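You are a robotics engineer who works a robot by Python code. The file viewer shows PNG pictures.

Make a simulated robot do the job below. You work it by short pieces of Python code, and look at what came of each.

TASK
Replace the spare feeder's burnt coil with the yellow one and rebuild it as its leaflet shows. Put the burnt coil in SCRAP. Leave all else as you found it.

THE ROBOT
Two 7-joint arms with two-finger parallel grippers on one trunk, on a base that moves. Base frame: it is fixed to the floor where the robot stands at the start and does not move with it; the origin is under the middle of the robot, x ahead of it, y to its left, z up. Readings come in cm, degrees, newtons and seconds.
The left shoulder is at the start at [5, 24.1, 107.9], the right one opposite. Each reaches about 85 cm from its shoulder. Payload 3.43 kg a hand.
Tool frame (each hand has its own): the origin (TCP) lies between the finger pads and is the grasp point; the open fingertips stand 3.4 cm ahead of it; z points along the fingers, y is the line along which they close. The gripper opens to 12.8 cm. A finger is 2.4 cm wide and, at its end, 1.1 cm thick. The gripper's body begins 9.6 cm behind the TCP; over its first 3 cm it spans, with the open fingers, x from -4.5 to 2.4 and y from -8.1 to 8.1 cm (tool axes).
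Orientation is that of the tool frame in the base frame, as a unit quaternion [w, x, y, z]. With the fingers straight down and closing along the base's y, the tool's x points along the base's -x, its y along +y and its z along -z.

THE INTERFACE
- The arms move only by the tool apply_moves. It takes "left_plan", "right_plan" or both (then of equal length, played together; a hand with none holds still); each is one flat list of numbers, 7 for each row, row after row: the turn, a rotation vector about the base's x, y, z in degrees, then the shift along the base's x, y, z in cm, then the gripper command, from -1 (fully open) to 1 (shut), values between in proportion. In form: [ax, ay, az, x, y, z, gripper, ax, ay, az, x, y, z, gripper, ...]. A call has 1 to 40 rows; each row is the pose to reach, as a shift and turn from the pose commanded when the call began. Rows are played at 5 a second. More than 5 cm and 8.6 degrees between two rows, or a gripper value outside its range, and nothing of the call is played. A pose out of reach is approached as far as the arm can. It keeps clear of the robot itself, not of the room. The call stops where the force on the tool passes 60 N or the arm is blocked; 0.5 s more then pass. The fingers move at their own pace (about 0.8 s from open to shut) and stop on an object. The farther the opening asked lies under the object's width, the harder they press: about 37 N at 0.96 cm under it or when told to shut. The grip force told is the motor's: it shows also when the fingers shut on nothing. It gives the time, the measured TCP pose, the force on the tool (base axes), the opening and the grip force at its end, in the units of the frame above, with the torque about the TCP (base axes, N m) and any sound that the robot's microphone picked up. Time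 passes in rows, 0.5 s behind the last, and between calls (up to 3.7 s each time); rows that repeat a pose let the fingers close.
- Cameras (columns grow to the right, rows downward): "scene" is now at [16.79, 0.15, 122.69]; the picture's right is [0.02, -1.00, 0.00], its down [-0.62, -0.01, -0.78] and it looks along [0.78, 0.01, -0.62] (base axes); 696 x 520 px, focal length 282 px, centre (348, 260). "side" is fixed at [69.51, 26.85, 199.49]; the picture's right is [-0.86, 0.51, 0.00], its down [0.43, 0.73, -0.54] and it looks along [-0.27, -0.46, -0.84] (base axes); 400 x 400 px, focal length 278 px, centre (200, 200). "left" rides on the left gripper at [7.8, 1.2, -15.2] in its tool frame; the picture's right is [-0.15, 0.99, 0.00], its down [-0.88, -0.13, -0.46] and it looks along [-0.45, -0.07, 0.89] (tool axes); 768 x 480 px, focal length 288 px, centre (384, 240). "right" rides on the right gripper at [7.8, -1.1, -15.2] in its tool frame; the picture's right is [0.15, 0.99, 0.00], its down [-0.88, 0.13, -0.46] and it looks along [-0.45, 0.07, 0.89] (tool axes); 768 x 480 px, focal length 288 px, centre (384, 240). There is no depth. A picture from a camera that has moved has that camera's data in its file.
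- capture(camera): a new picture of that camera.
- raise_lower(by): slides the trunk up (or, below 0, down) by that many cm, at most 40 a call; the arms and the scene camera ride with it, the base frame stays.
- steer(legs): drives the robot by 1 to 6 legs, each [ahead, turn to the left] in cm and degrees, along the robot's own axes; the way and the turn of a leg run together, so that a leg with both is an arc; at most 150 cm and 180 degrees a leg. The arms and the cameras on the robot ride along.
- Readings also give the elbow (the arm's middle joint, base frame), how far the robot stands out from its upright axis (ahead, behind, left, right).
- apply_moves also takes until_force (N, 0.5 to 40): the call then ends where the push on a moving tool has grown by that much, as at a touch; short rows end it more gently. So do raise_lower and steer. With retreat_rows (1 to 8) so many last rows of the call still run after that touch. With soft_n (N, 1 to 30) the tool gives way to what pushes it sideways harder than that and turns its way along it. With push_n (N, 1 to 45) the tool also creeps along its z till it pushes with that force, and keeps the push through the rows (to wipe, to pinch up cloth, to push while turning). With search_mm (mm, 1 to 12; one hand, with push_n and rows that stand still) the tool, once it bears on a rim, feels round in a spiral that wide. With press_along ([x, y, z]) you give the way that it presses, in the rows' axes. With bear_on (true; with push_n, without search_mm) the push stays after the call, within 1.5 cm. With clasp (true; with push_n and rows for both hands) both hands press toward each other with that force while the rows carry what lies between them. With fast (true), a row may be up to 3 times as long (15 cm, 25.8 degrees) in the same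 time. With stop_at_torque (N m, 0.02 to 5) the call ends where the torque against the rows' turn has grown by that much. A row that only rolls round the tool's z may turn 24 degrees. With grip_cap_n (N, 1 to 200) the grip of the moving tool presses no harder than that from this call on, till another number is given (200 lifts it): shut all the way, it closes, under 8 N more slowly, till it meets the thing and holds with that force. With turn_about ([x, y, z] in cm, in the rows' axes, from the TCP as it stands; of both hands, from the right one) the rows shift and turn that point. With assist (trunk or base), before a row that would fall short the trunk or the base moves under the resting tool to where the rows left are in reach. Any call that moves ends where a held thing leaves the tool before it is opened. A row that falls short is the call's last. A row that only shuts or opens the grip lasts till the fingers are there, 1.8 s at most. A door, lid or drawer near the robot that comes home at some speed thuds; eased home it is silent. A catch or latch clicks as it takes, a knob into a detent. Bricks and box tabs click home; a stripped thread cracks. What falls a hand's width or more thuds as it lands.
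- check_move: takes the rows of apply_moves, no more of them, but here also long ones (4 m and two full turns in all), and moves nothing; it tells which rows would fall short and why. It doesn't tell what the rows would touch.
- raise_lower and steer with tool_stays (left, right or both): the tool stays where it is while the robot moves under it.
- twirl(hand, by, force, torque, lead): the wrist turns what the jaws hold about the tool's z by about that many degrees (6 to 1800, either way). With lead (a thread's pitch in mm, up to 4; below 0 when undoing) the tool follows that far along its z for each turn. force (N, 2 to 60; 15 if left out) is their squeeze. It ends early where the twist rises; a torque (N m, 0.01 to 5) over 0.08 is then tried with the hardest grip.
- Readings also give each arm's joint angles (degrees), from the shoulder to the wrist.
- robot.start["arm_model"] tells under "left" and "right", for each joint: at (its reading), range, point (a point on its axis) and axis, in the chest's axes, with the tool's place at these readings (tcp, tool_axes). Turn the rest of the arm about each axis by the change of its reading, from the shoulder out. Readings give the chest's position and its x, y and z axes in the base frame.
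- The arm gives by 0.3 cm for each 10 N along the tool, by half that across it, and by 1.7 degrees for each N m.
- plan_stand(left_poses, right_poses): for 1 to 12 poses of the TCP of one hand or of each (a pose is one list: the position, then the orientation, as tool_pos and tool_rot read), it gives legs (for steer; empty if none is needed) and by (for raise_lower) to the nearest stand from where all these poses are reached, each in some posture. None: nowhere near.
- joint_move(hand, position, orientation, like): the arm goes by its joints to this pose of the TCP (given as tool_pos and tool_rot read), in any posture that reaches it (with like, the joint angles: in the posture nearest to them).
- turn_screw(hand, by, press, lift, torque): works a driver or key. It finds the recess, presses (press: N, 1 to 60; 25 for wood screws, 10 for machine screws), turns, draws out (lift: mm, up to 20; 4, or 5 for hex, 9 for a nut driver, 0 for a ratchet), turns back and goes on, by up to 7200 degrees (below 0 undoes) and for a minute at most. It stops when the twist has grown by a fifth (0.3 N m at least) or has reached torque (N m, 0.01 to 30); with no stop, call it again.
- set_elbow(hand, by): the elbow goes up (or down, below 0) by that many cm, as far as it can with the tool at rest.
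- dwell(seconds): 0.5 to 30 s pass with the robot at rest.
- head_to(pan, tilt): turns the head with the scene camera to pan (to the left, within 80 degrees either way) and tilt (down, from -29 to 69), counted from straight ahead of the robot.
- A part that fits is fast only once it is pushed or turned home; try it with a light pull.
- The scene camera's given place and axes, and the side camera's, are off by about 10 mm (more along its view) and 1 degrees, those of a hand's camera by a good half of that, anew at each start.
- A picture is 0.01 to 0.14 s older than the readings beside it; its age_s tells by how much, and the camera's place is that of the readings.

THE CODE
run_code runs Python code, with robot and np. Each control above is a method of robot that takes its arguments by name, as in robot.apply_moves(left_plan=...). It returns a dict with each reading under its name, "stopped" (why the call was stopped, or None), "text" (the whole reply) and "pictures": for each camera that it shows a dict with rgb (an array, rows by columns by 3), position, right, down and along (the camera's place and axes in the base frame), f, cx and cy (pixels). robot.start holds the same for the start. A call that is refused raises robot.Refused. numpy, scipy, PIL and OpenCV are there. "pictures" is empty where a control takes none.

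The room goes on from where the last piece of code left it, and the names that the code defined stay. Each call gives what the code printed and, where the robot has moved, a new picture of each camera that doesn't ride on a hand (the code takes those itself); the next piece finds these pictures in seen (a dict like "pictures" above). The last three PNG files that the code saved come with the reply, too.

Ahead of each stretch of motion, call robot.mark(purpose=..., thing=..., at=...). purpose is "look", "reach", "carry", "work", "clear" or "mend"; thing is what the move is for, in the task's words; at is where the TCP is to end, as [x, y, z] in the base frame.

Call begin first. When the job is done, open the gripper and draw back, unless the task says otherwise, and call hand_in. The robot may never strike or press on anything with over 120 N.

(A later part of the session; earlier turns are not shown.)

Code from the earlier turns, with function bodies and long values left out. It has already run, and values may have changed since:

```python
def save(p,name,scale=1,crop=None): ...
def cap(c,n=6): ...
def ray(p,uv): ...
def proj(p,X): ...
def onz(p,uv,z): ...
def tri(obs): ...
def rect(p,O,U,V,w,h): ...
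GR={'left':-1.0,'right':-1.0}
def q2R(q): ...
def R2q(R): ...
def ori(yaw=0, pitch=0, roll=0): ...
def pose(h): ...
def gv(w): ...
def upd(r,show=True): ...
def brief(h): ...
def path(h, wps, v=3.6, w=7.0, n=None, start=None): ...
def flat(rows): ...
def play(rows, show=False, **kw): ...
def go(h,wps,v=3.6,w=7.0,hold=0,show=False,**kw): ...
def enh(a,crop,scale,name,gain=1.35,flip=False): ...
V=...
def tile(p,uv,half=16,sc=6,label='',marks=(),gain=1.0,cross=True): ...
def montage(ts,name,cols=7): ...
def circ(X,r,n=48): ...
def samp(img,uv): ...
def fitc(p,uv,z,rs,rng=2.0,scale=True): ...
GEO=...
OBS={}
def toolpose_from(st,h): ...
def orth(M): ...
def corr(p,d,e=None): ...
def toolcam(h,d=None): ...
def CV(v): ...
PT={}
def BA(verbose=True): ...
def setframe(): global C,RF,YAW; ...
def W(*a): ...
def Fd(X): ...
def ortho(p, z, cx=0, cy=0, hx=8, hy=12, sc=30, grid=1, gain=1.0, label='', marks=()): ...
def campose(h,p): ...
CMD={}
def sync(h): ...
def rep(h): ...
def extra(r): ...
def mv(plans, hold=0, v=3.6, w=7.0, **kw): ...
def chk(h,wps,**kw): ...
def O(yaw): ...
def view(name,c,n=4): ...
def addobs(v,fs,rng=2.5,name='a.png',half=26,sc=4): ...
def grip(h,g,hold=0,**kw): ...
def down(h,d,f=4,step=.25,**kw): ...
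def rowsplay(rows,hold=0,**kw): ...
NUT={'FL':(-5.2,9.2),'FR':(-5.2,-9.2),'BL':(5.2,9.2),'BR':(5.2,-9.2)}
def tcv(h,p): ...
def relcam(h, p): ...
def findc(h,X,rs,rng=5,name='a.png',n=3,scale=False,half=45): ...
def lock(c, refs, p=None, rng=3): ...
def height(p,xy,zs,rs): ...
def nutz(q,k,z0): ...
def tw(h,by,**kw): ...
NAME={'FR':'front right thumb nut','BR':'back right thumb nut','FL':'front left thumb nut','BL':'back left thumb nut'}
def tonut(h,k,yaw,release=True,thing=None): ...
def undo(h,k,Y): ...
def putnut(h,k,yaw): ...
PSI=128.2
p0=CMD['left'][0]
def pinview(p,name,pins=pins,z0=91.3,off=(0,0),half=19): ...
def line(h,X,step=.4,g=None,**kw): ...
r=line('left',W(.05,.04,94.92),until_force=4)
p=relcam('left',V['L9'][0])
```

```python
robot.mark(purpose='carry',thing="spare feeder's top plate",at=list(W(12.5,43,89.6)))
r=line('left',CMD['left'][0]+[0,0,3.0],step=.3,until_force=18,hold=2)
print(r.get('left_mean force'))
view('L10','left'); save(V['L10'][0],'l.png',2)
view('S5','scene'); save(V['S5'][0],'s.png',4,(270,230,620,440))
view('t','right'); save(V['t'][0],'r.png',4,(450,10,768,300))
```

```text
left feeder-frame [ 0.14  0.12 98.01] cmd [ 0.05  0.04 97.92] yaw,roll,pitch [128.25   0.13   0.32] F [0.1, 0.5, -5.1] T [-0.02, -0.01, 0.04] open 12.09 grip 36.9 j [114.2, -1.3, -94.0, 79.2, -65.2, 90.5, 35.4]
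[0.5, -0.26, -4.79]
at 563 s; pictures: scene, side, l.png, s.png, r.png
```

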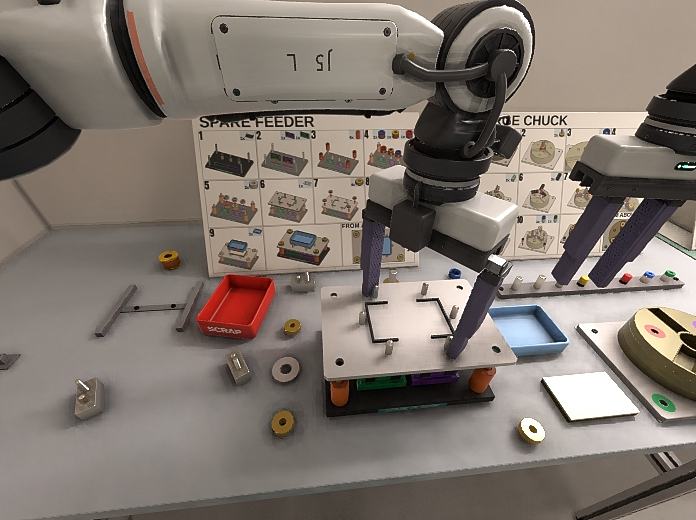

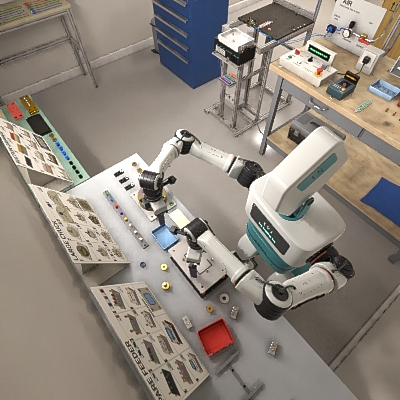

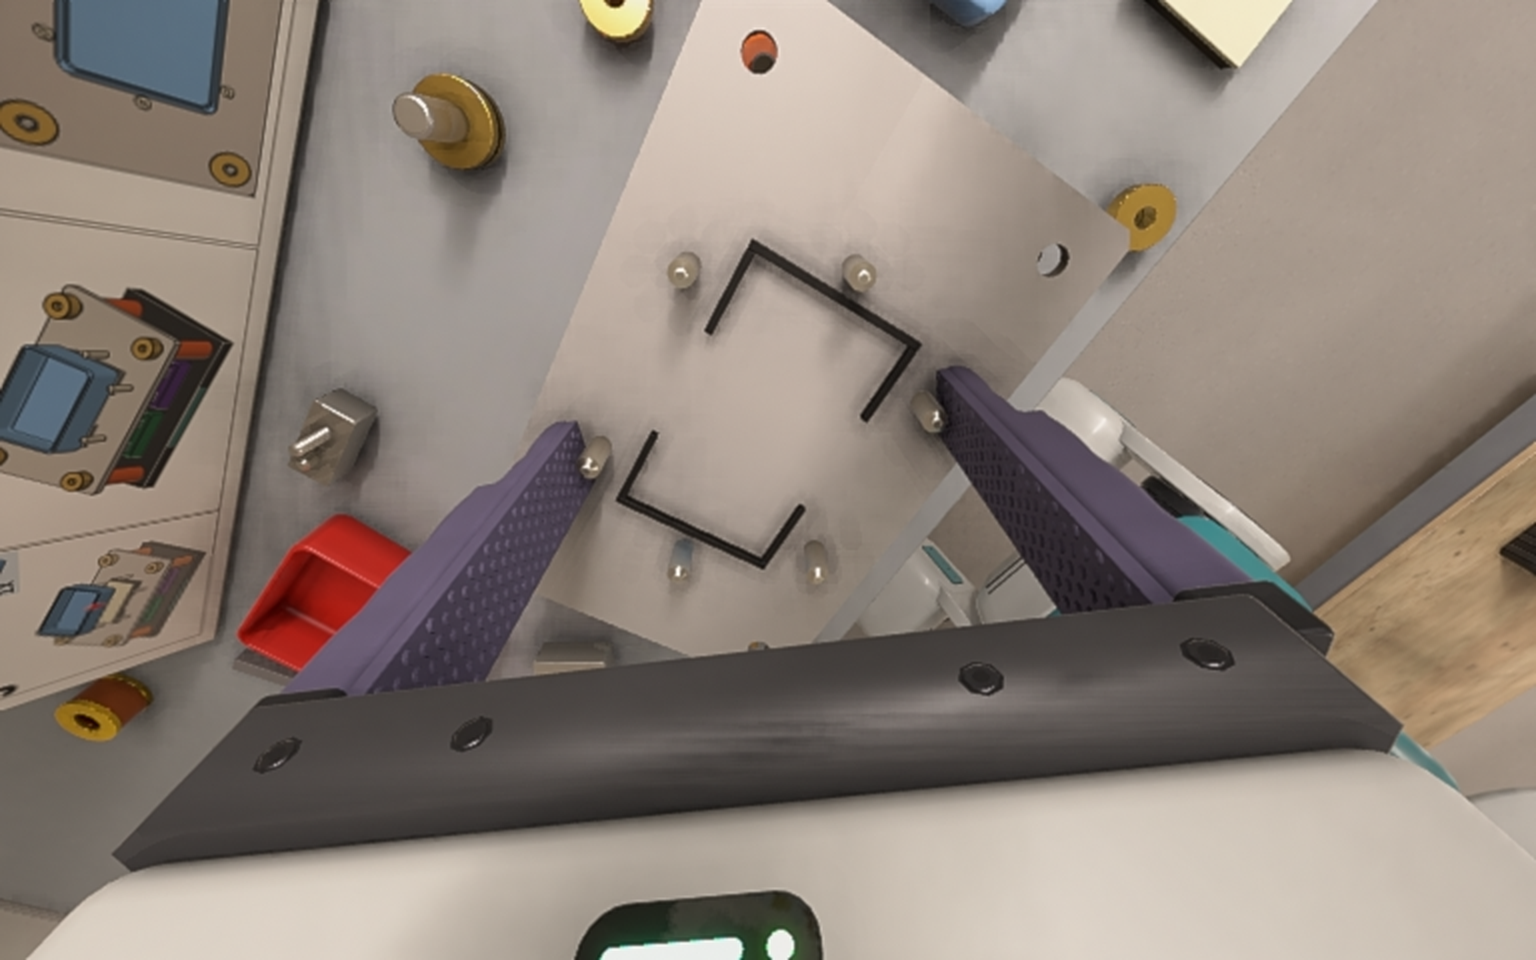

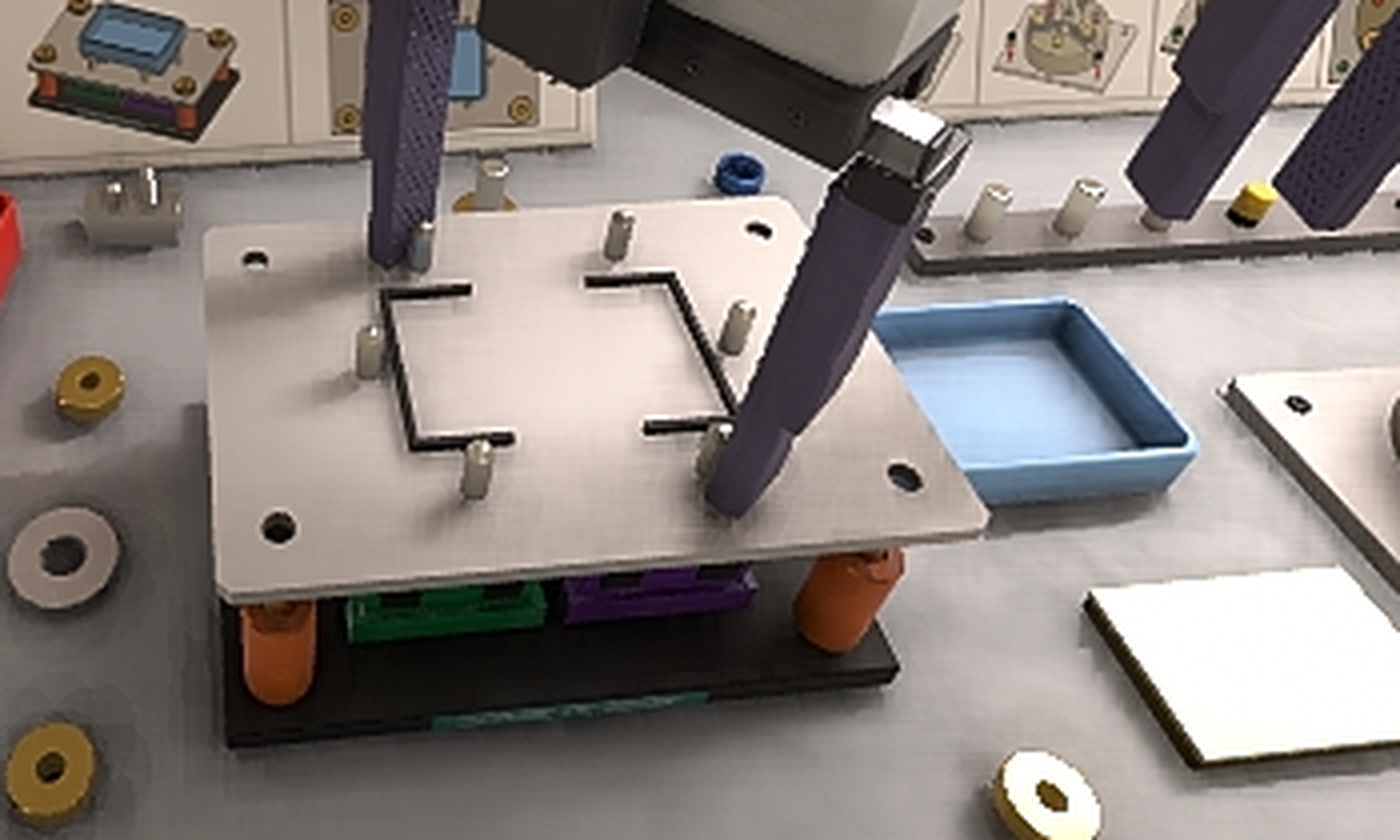

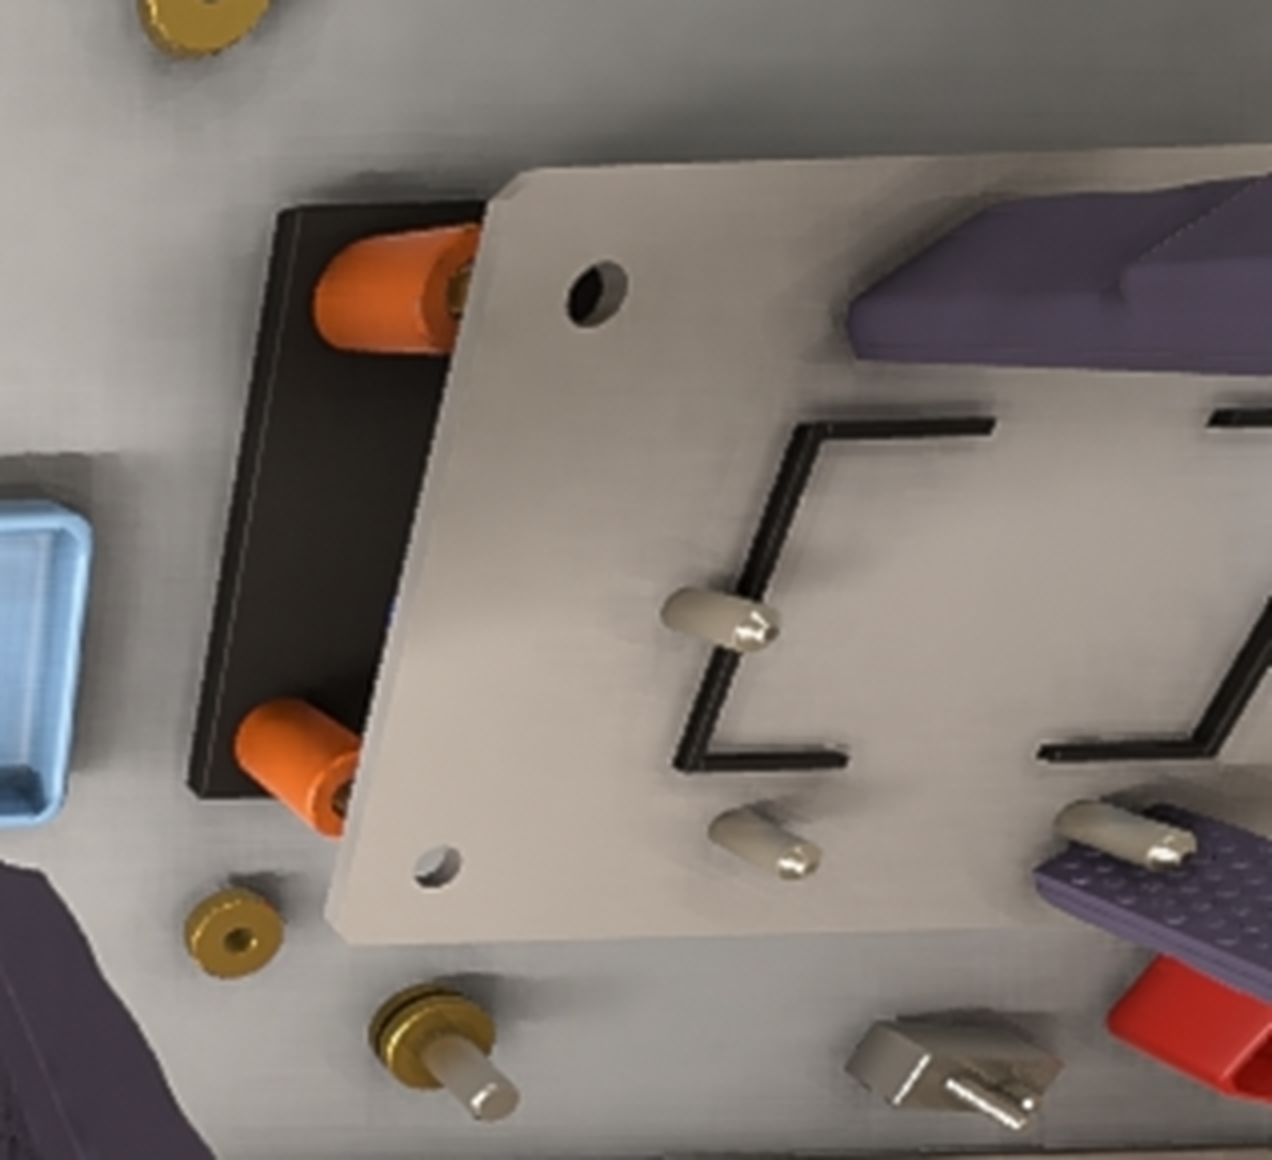

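```python
print(Fd(PT['H1']),Fd(PT['H2']))
montage([ortho(CV(v),z,cx=14,cy=37,hx=15,hy=19,sc=19,label=v) for v,z in (('S4',85.9),('L2',85.9),('S4',88),('L2',88))],'b.png',2)
chk('left',[(W(3,12,99),None,None),(W(11,38,98),None,None),(W(12.6,43,94),None,None),(W(12.6,43,90),None,None)])
```

```text
[13.85 36.66 85.26] [13.88 42.66 85.27]
every row is in reach
at 563 s; pictures: scene, side, b.png
```

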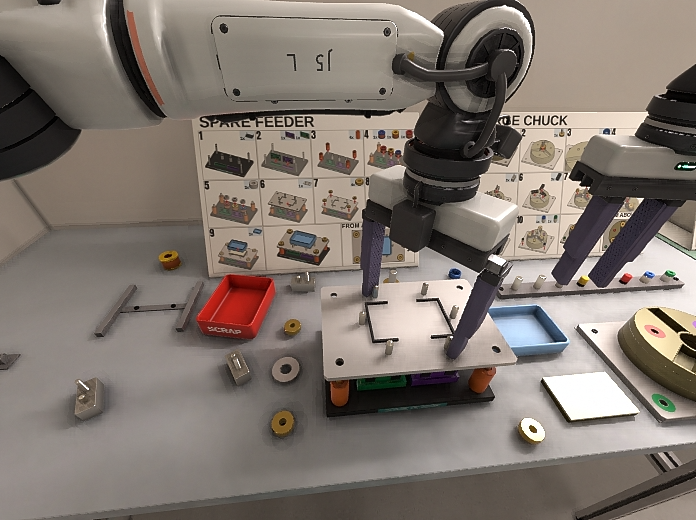

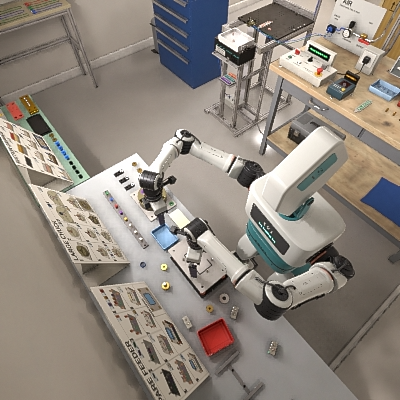

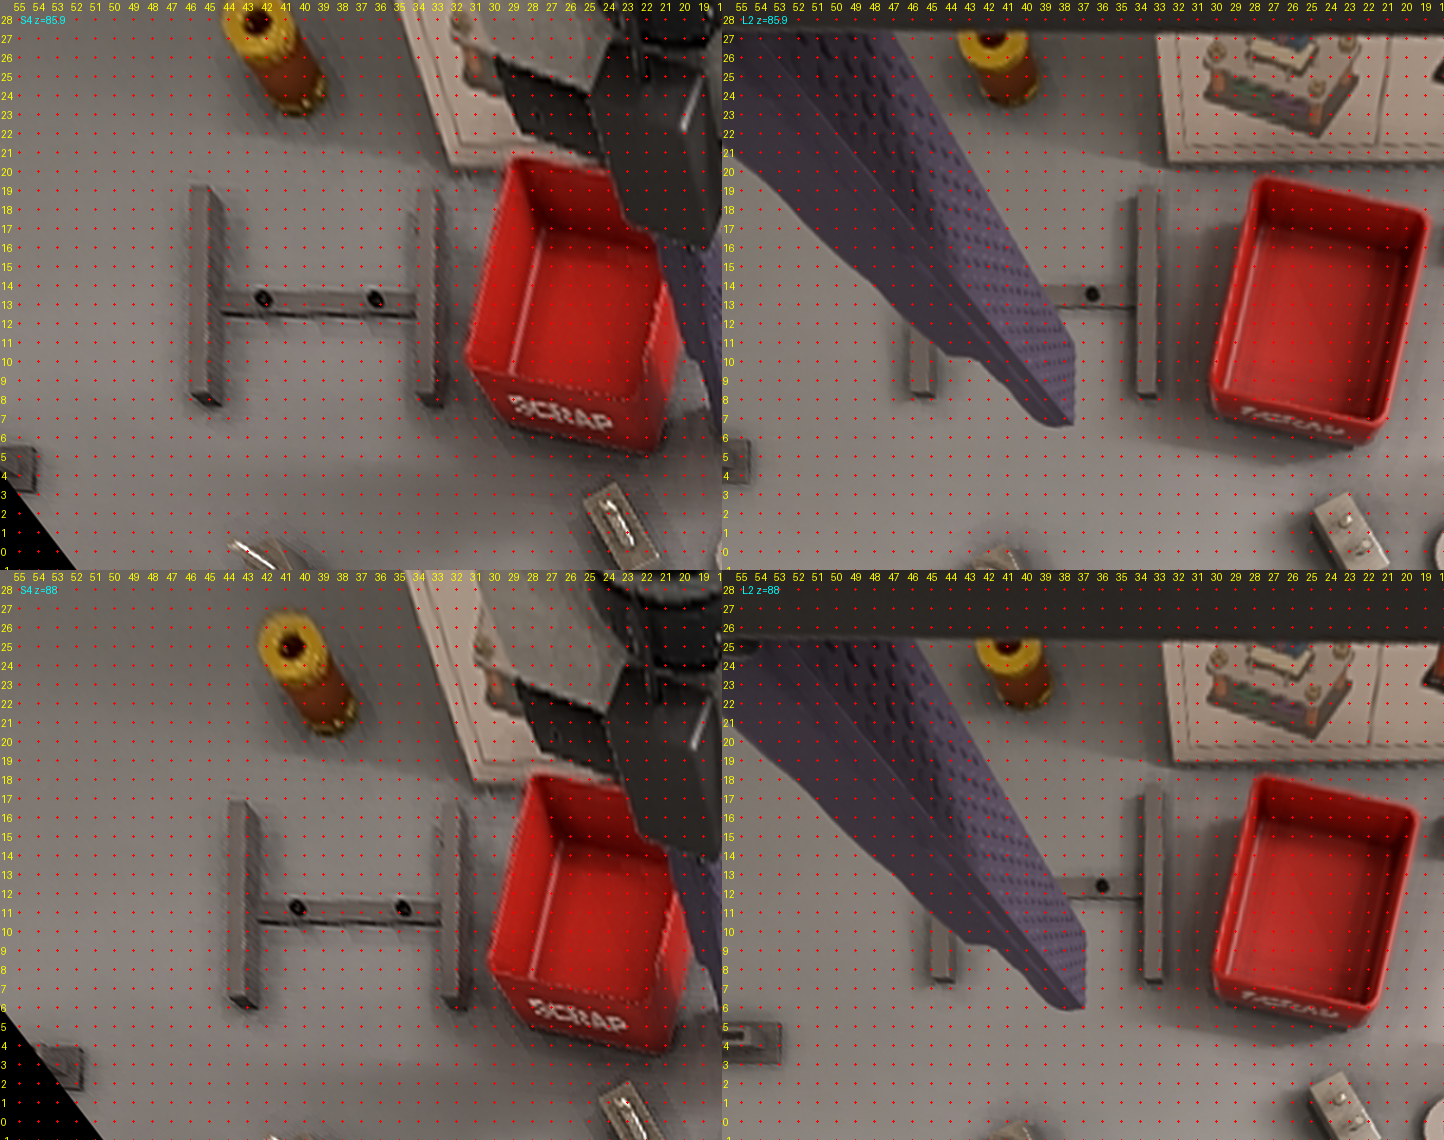

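```python
RP=(12.6,42.8)
mv({'left':[(W(3,12,99),None,None),(W(11,38,98),None,None),(W(*RP,94),None,None),(W(*RP,90.8),None,None)]},v=3,hold=1)
r=down('left',1.6,f=7,step=.2)
PLATE_P=CMD['left']
view('L11','left'); save(V['L11'][0],'l.png',2)
view('S6','scene'); save(V['S6'][0],'s.png',6,(300,270,530,430))
view('R10','right'); save(V['R10'][0],'r.png',4,(450,10,768,300))
```

```text
left feeder-frame [12.72 42.89 90.85] cmd [12.6 42.8 90.8] yaw,roll,pitch [128.25   0.3    0.13] F [-0.1, -0.5, -4.7] T [-0.01, -0.02, 0.01] open 12.09 grip 36.4 j [107.4, 61.8, -102.1, 94.3, -81.5, 92.8, -12.3]
left feeder-frame [12.54 42.84 90.23] cmd [12.6  42.8  90.29] yaw,roll,pitch [128.25   0.15   0.06] F [-0.5, 0.0, -4.0] T [0.01, -0.05, -0.01] open 12.09 grip 37.4 j [106.6, 62.1, -102.1, 94.7, -82.0, 92.2, -12.2]
  > stopped in row 6 (left hand): the force on the tool changed by as much as was asked; the commanded pose now lies on the row's line, as far along as the tool got
at 569 s; pictures: scene, side, l.png, s.png, r.png
```

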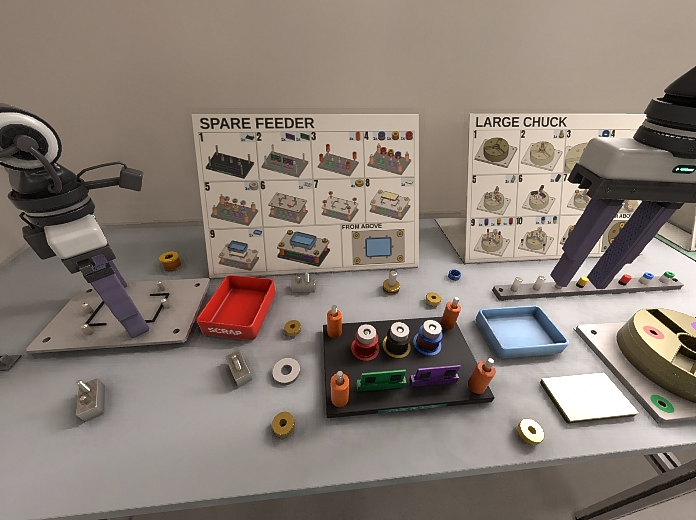

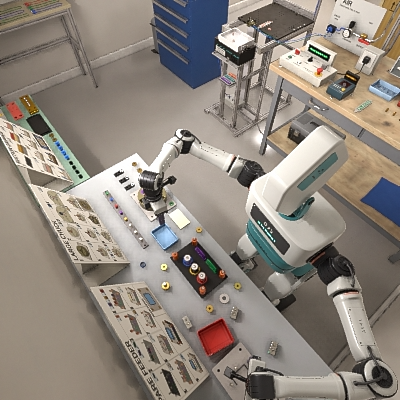

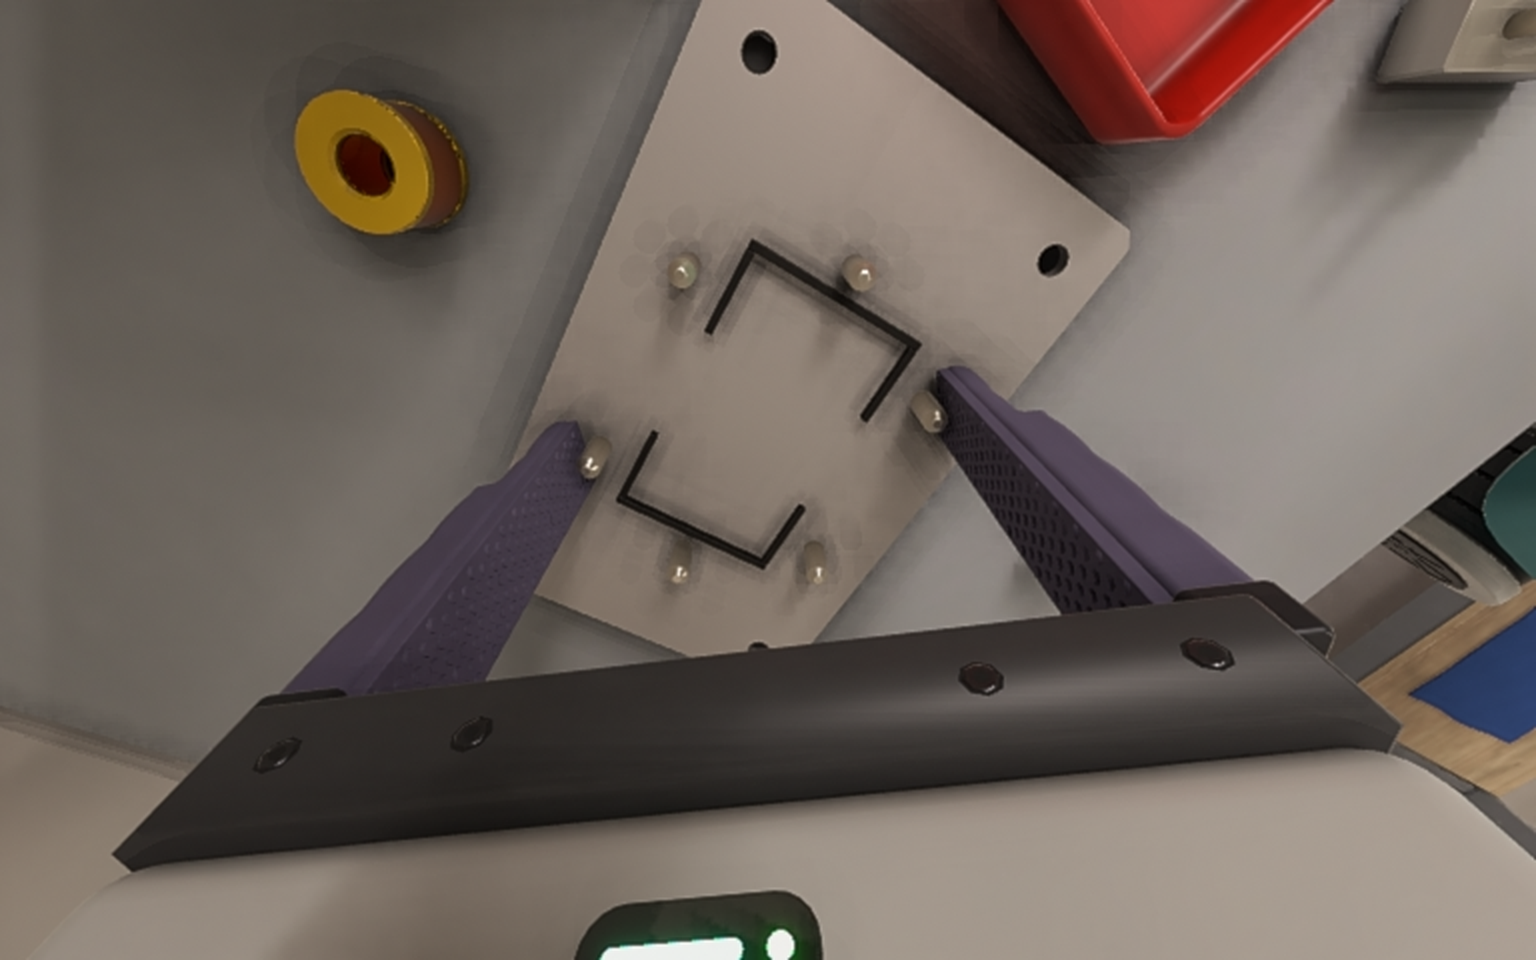

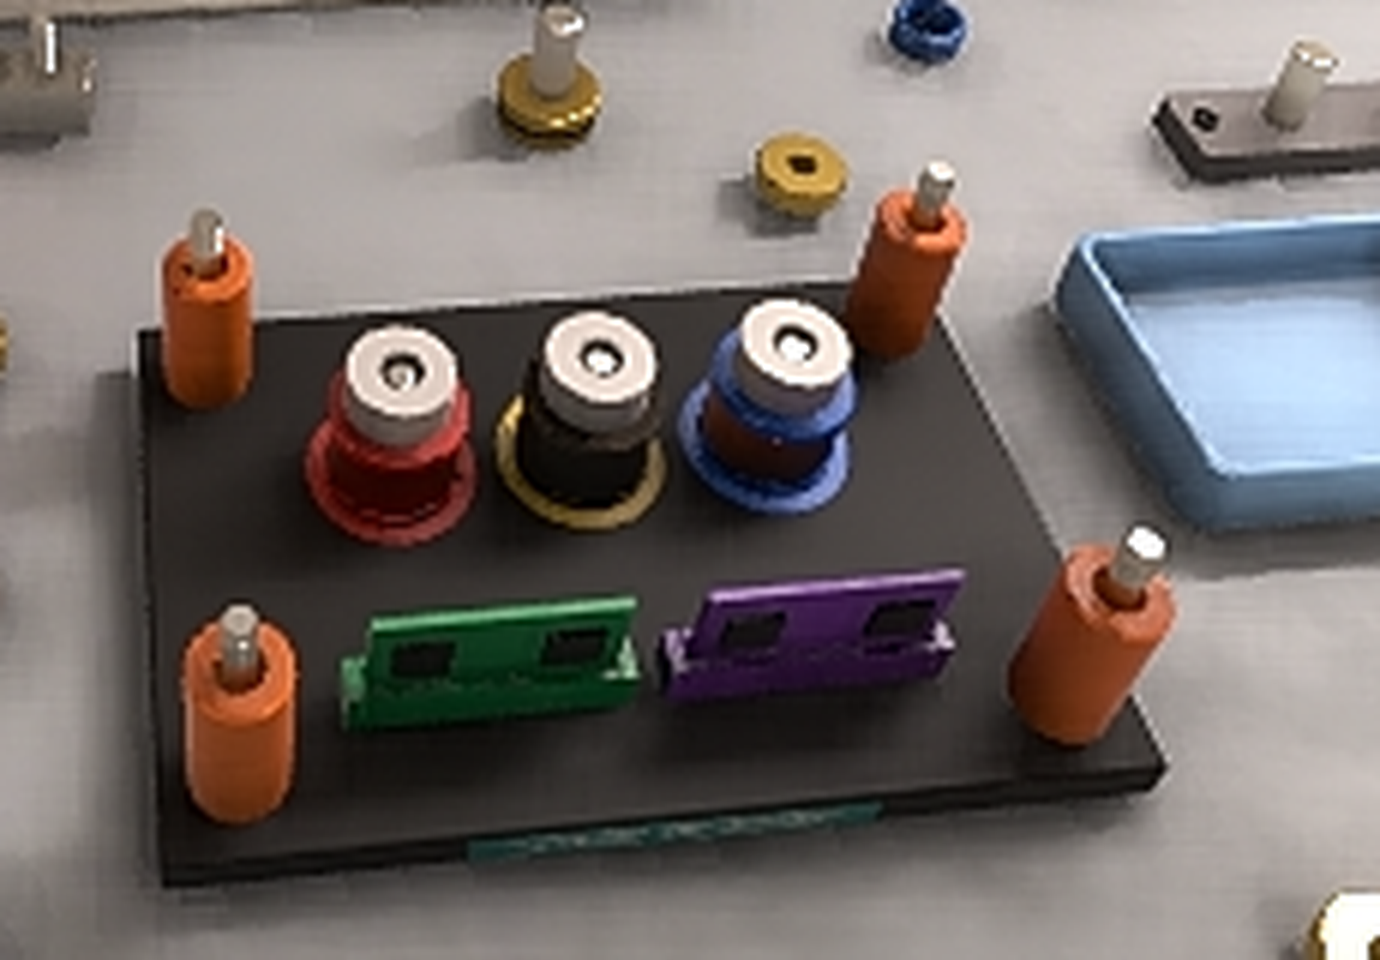

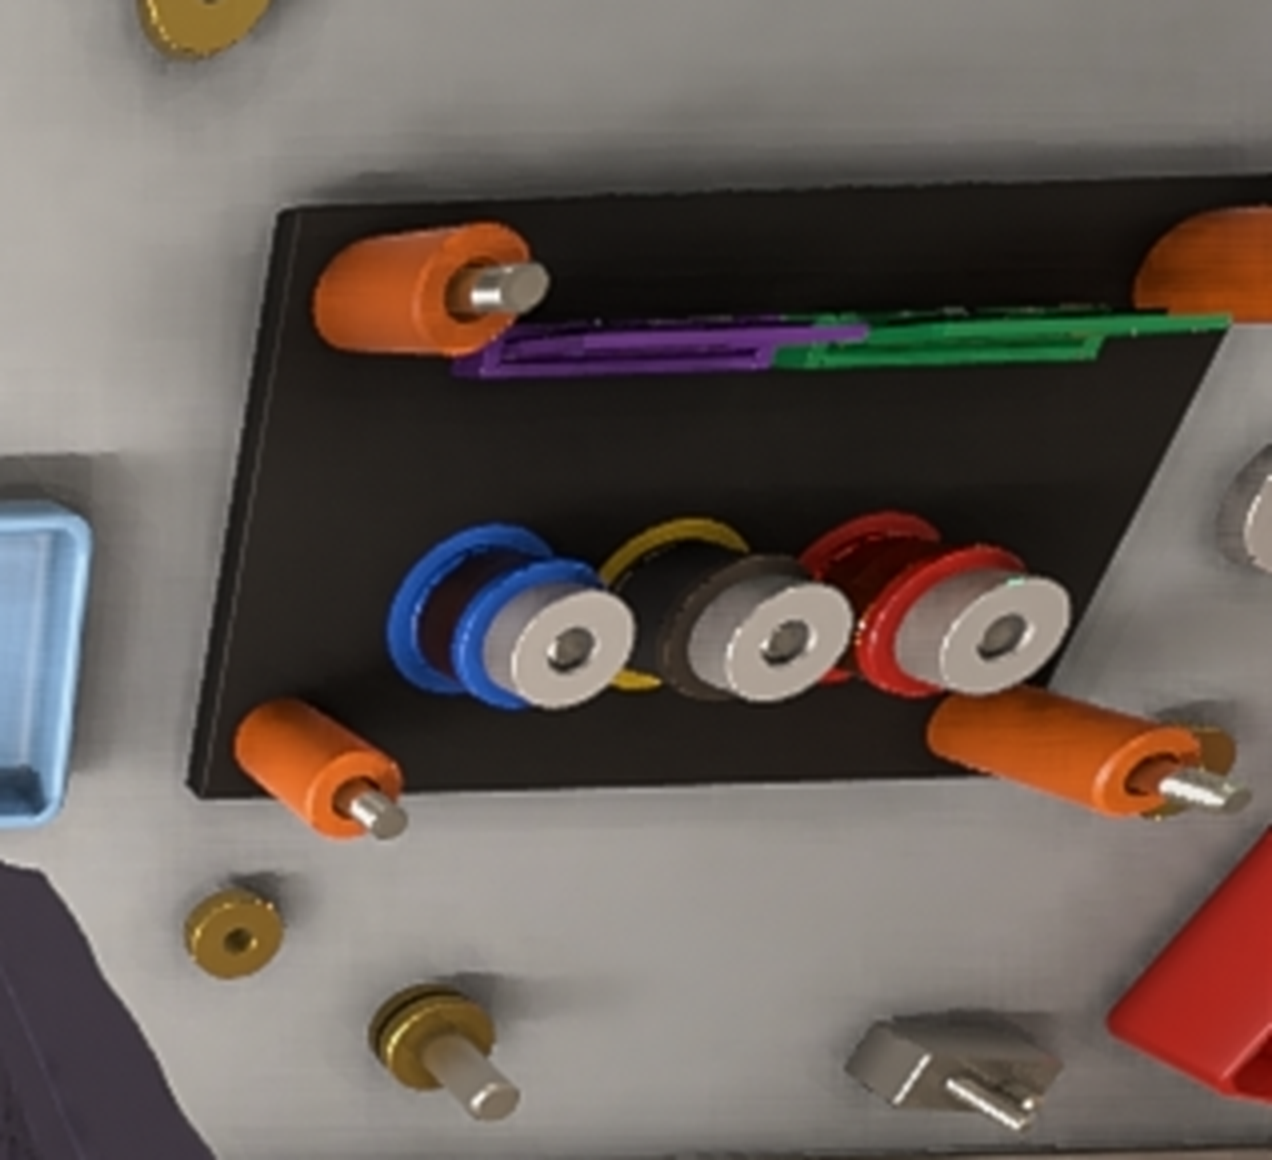

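```python
S6=CV('S6');R10=CV('R10')
ts=[]
for n,a,b in (('gR',(367,331.8),(700.75,168.25)),('gM',(400,329.5),(647,170)),('gB',(432.5,327.2),(592.75,171.75))):
    X,e=tri([(S6,a),(R10,b)])
    xa=fitc(S6,a,X[2],[1.3,.5]);xb=fitc(R10,b,X[2],[1.3,.5]); X,e=tri([(S6,xa[:2]),(R10,xb[:2])]); print(n,Fd(X),e,xa[2],xb[2])
    PT[n]=X;GEO[n]=(X[2],[1.3*xb[2],.5*xb[2]]);OBS[(n,'S6')]=xa[:2];OBS[(n,'R10')]=xb[:2]
# yellow coil
L11=CV('L11')
X,e=tri([(L11,(183,81)),(S6,(167.5,254.5)),(CV('L10'),(43.5,360.5))]);print(Fd(X),e)
xa=fitc(L11,(183,81),X[2],[1.7],rng=3);xb=fitc(L11,(183,81),X[2],[.72],rng=3);xc=fitc(CV('L10'),(43.5,360.5),X[2],[1.7,.72]);xd=fitc(S6,proj(S6,X),X[2],[1.7,.72]);print(xa,xb,xc,xd)
X,e=tri([(L11,xa[:2]),(S6,xd[:2]),(CV('L10'),xc[:2])]);print(Fd(X),X,e); YC=X
c=Fd(PT['gM'])
def stack(p,c): return [proj(p,circ(W(c[0],c[1],z),r,20)) for z,r in ((c[2],1.3),(c[2]-1.2,1.3),(c[2]-1.2,1.7),(86.0,1.7),(86.0,2.1))]
montage([tile(p,proj(p,W(c[0],c[1],88.5)),half=45,sc=8,marks=stack(p,c),cross=False,gain=1.3) for p in (S6,R10)]+[tile(L11,proj(L11,YC-[0,0,1]),half=60,sc=6,marks=[proj(L11,circ(YC,1.7,30)),proj(L11,circ(YC,.72,30)),proj(L11,circ([YC[0],YC[1],84.9],1.7,30))],gain=1.3)],'a.png',2)
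```

```text
gR [ 1.99  4.8  90.16] [array([-0. , -0.1]), array([-0. , -0.1])] 1.0018607224315743 1.010838773077187
gM [ 1.98 -0.01 90.18] [array([-0. , -0.1]), array([-0. , -0.1])] 1.0053138924402552 1.0113620272017148
gB [ 1.99 -4.82 90.15] [array([-0., -0.]), array([-0., -0.])] 1.0045934976439312 1.0175952337902932
[25.62 41.18 87.72] [array([-1.8, -1.5]), array([0.4, 1.3]), array([-2.2,  1.6])]
[181.42  82.87   0.98] [182.48  82.96   1.02] [ 43.37 361.17   0.97] [168.87 256.69   1.  ]
[25.67 41.29 87.46] [69.99 36.58 87.46] [array([ 1.1, -1.8]), array([-1.,  0.]), array([-0.5, -0.4])]
at 569 s; pictures: a.png
```

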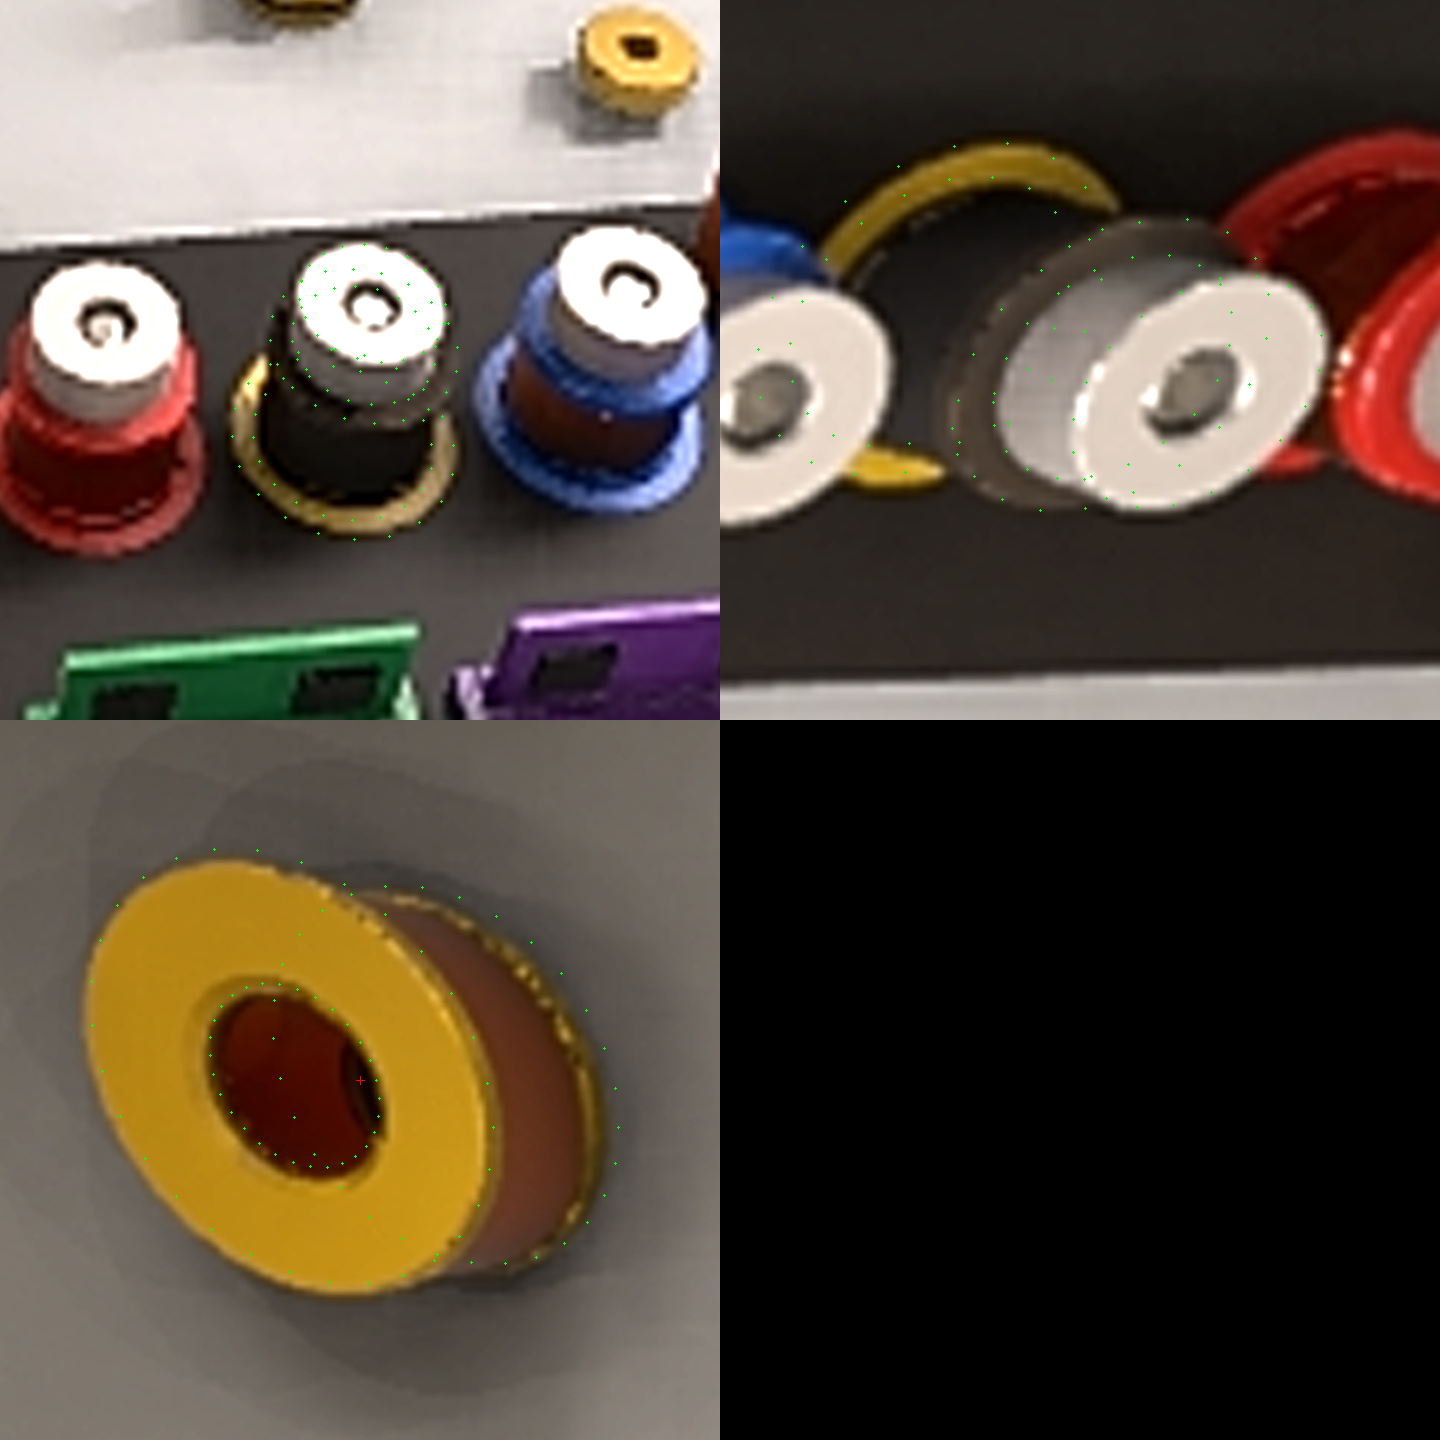

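```python
RING=(2.0,0.0); ZR=90.17; ZRG=92.6
robot.mark(purpose='clear',thing="spare feeder's top plate",at=list(W(2,28,99)))
grip('left',-1,hold=1)
p0=CMD['left'][0]
robot.mark(purpose='reach',thing="grey ring on the burnt coil",at=list(W(*RING,ZRG)))
mv({'left':[(p0+[0,0,3.5],None,None),(W(10.5,40,97),None,None),(W(2,28,99),O(90),gv(4.8))],
    'right':[(W(2,-8,99.5),None,None),(W(*RING,97.5),O(-90),gv(3.7)),(W(*RING,95.2),None,None)]},hold=2)
Y,p=findc('right',W(*RING,ZR),[1.305,.5]); view('R11','right'); save(p,'r.png',2)
```

```text
left feeder-frame [12.56 42.8  90.15] cmd [12.6  42.8  90.29] yaw,roll,pitch [128.25   0.15   0.06] F [0.6, -0.3, 0.2] T [0.0, -0.02, -0.02] open 12.83 grip 0.1 j [106.6, 62.1, -102.0, 94.8, -82.0, 92.1, -12.1]
left feeder-frame [ 2.01 27.97 99.01] cmd [ 2. 28. 99.] yaw,roll,pitch [89.95  0.08  0.09] F [-0.4, 0.9, 0.3] T [0.0, -0.01, 0.01] open 4.78 grip 0.0 j [114.3, 49.3, -91.6, 113.8, -68.6, 99.1, -16.5]
right feeder-frame [ 2.06 -0.07 95.25] cmd [ 2.   0.  95.2] yaw,roll,pitch [-90.21   0.05   0.41] F [0.0, -0.2, 0.3] T [0.01, -0.02, -0.02] open 3.69 grip 0.0 j [113.6, 25.1, -99.5, 100.3, -69.1, 87.6, -24.5]
found [ 1.97  0.17 90.17] off [-0.03  0.17  0.  ] scale 1.0
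at 575 s; pictures: scene, side, a.png, r.png
```

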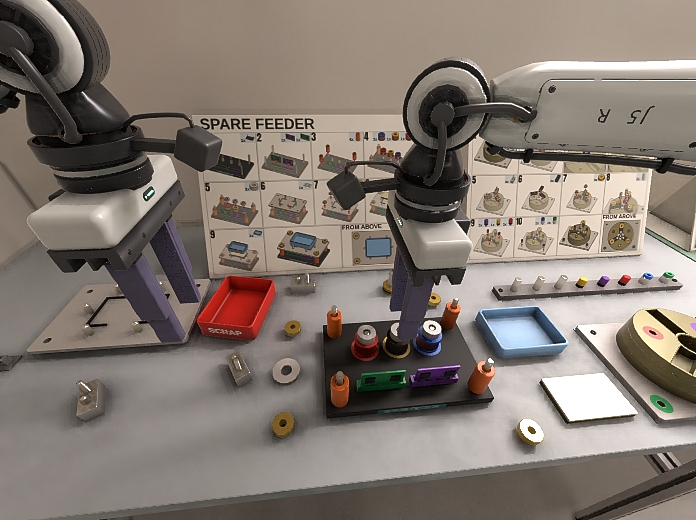

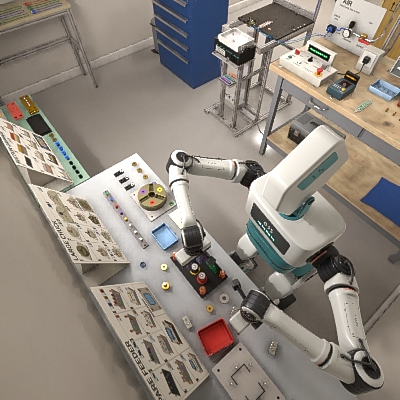

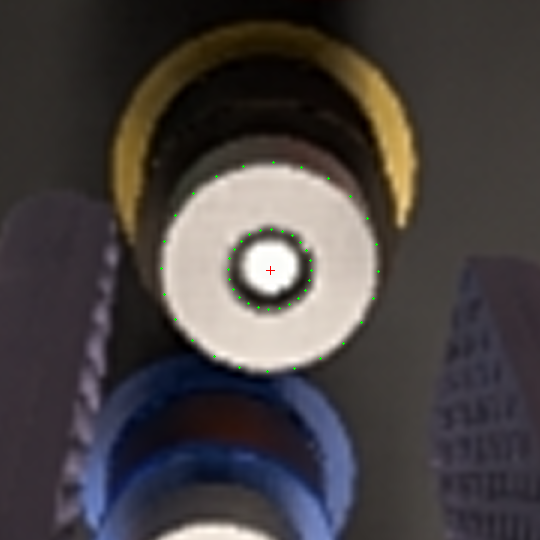

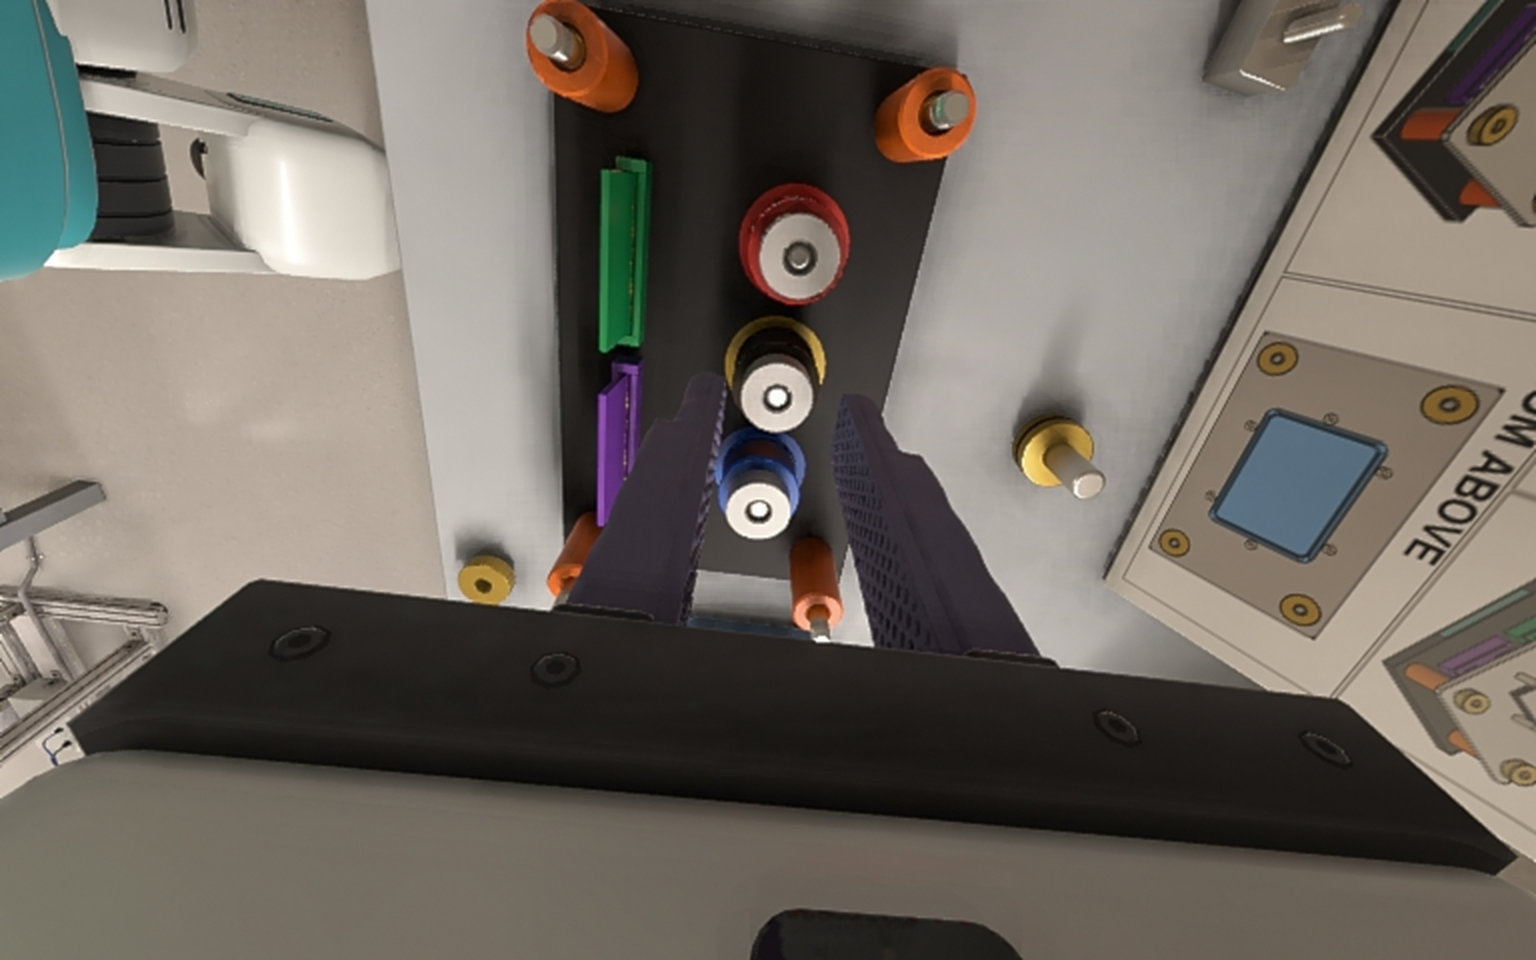

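```python
mv({'right':[([Y[0],Y[1],ZRG],None,gv(3.4))]},v=1.5)
grip('right',1,hold=1,grip_cap_n=15)
RING_G=CMD['right']
view('R12','right')
robot.mark(purpose='carry',thing="grey ring on the burnt coil",at=list(CMD['right'][0]+[0,0,2.5]))
r=line('right',CMD['right'][0]+[0,0,2.5],step=.25,until_force=4)
view('R13','right'); save(V['R13'][0],'r.png',4,(284,120,504,300))
```

```text
right feeder-frame [ 1.85 -0.12 92.83] cmd [ 1.97  0.17 92.6 ] yaw,roll,pitch [-90.14  -0.02   0.32] F [-0.9, -0.7, -0.1] T [0.01, -0.03, -0.01] open 3.61 grip 0.1 j [111.2, 25.4, -100.8, 102.0, -71.7, 85.0, -23.5]
right feeder-frame [ 1.89 -0.11 92.84] cmd [ 1.97  0.17 92.6 ] yaw,roll,pitch [-90.14   0.07   0.25] F [0.0, -0.1, -0.2] T [0.01, 0.03, -0.03] open 2.42 grip 14.3 j [111.2, 25.4, -100.8, 102.0, -71.7, 85.0, -23.5]
right feeder-frame [ 2.01 -0.04 92.98] cmd [ 1.97  0.17 92.91] yaw,roll,pitch [-90.14   0.07   0.25] F [-0.7, -0.5, 1.9] T [0.03, -0.02, -0.02] open 2.42 grip 13.8 j [111.2, 25.4, -100.7, 102.0, -71.7, 85.1, -23.5]
  > heard: pop
  > stopped in row 3 (right hand): the force on the tool changed by as much as was asked; the commanded pose now lies on the row's line, as far along as the tool got
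at 578 s; pictures: scene, side, r.png
```

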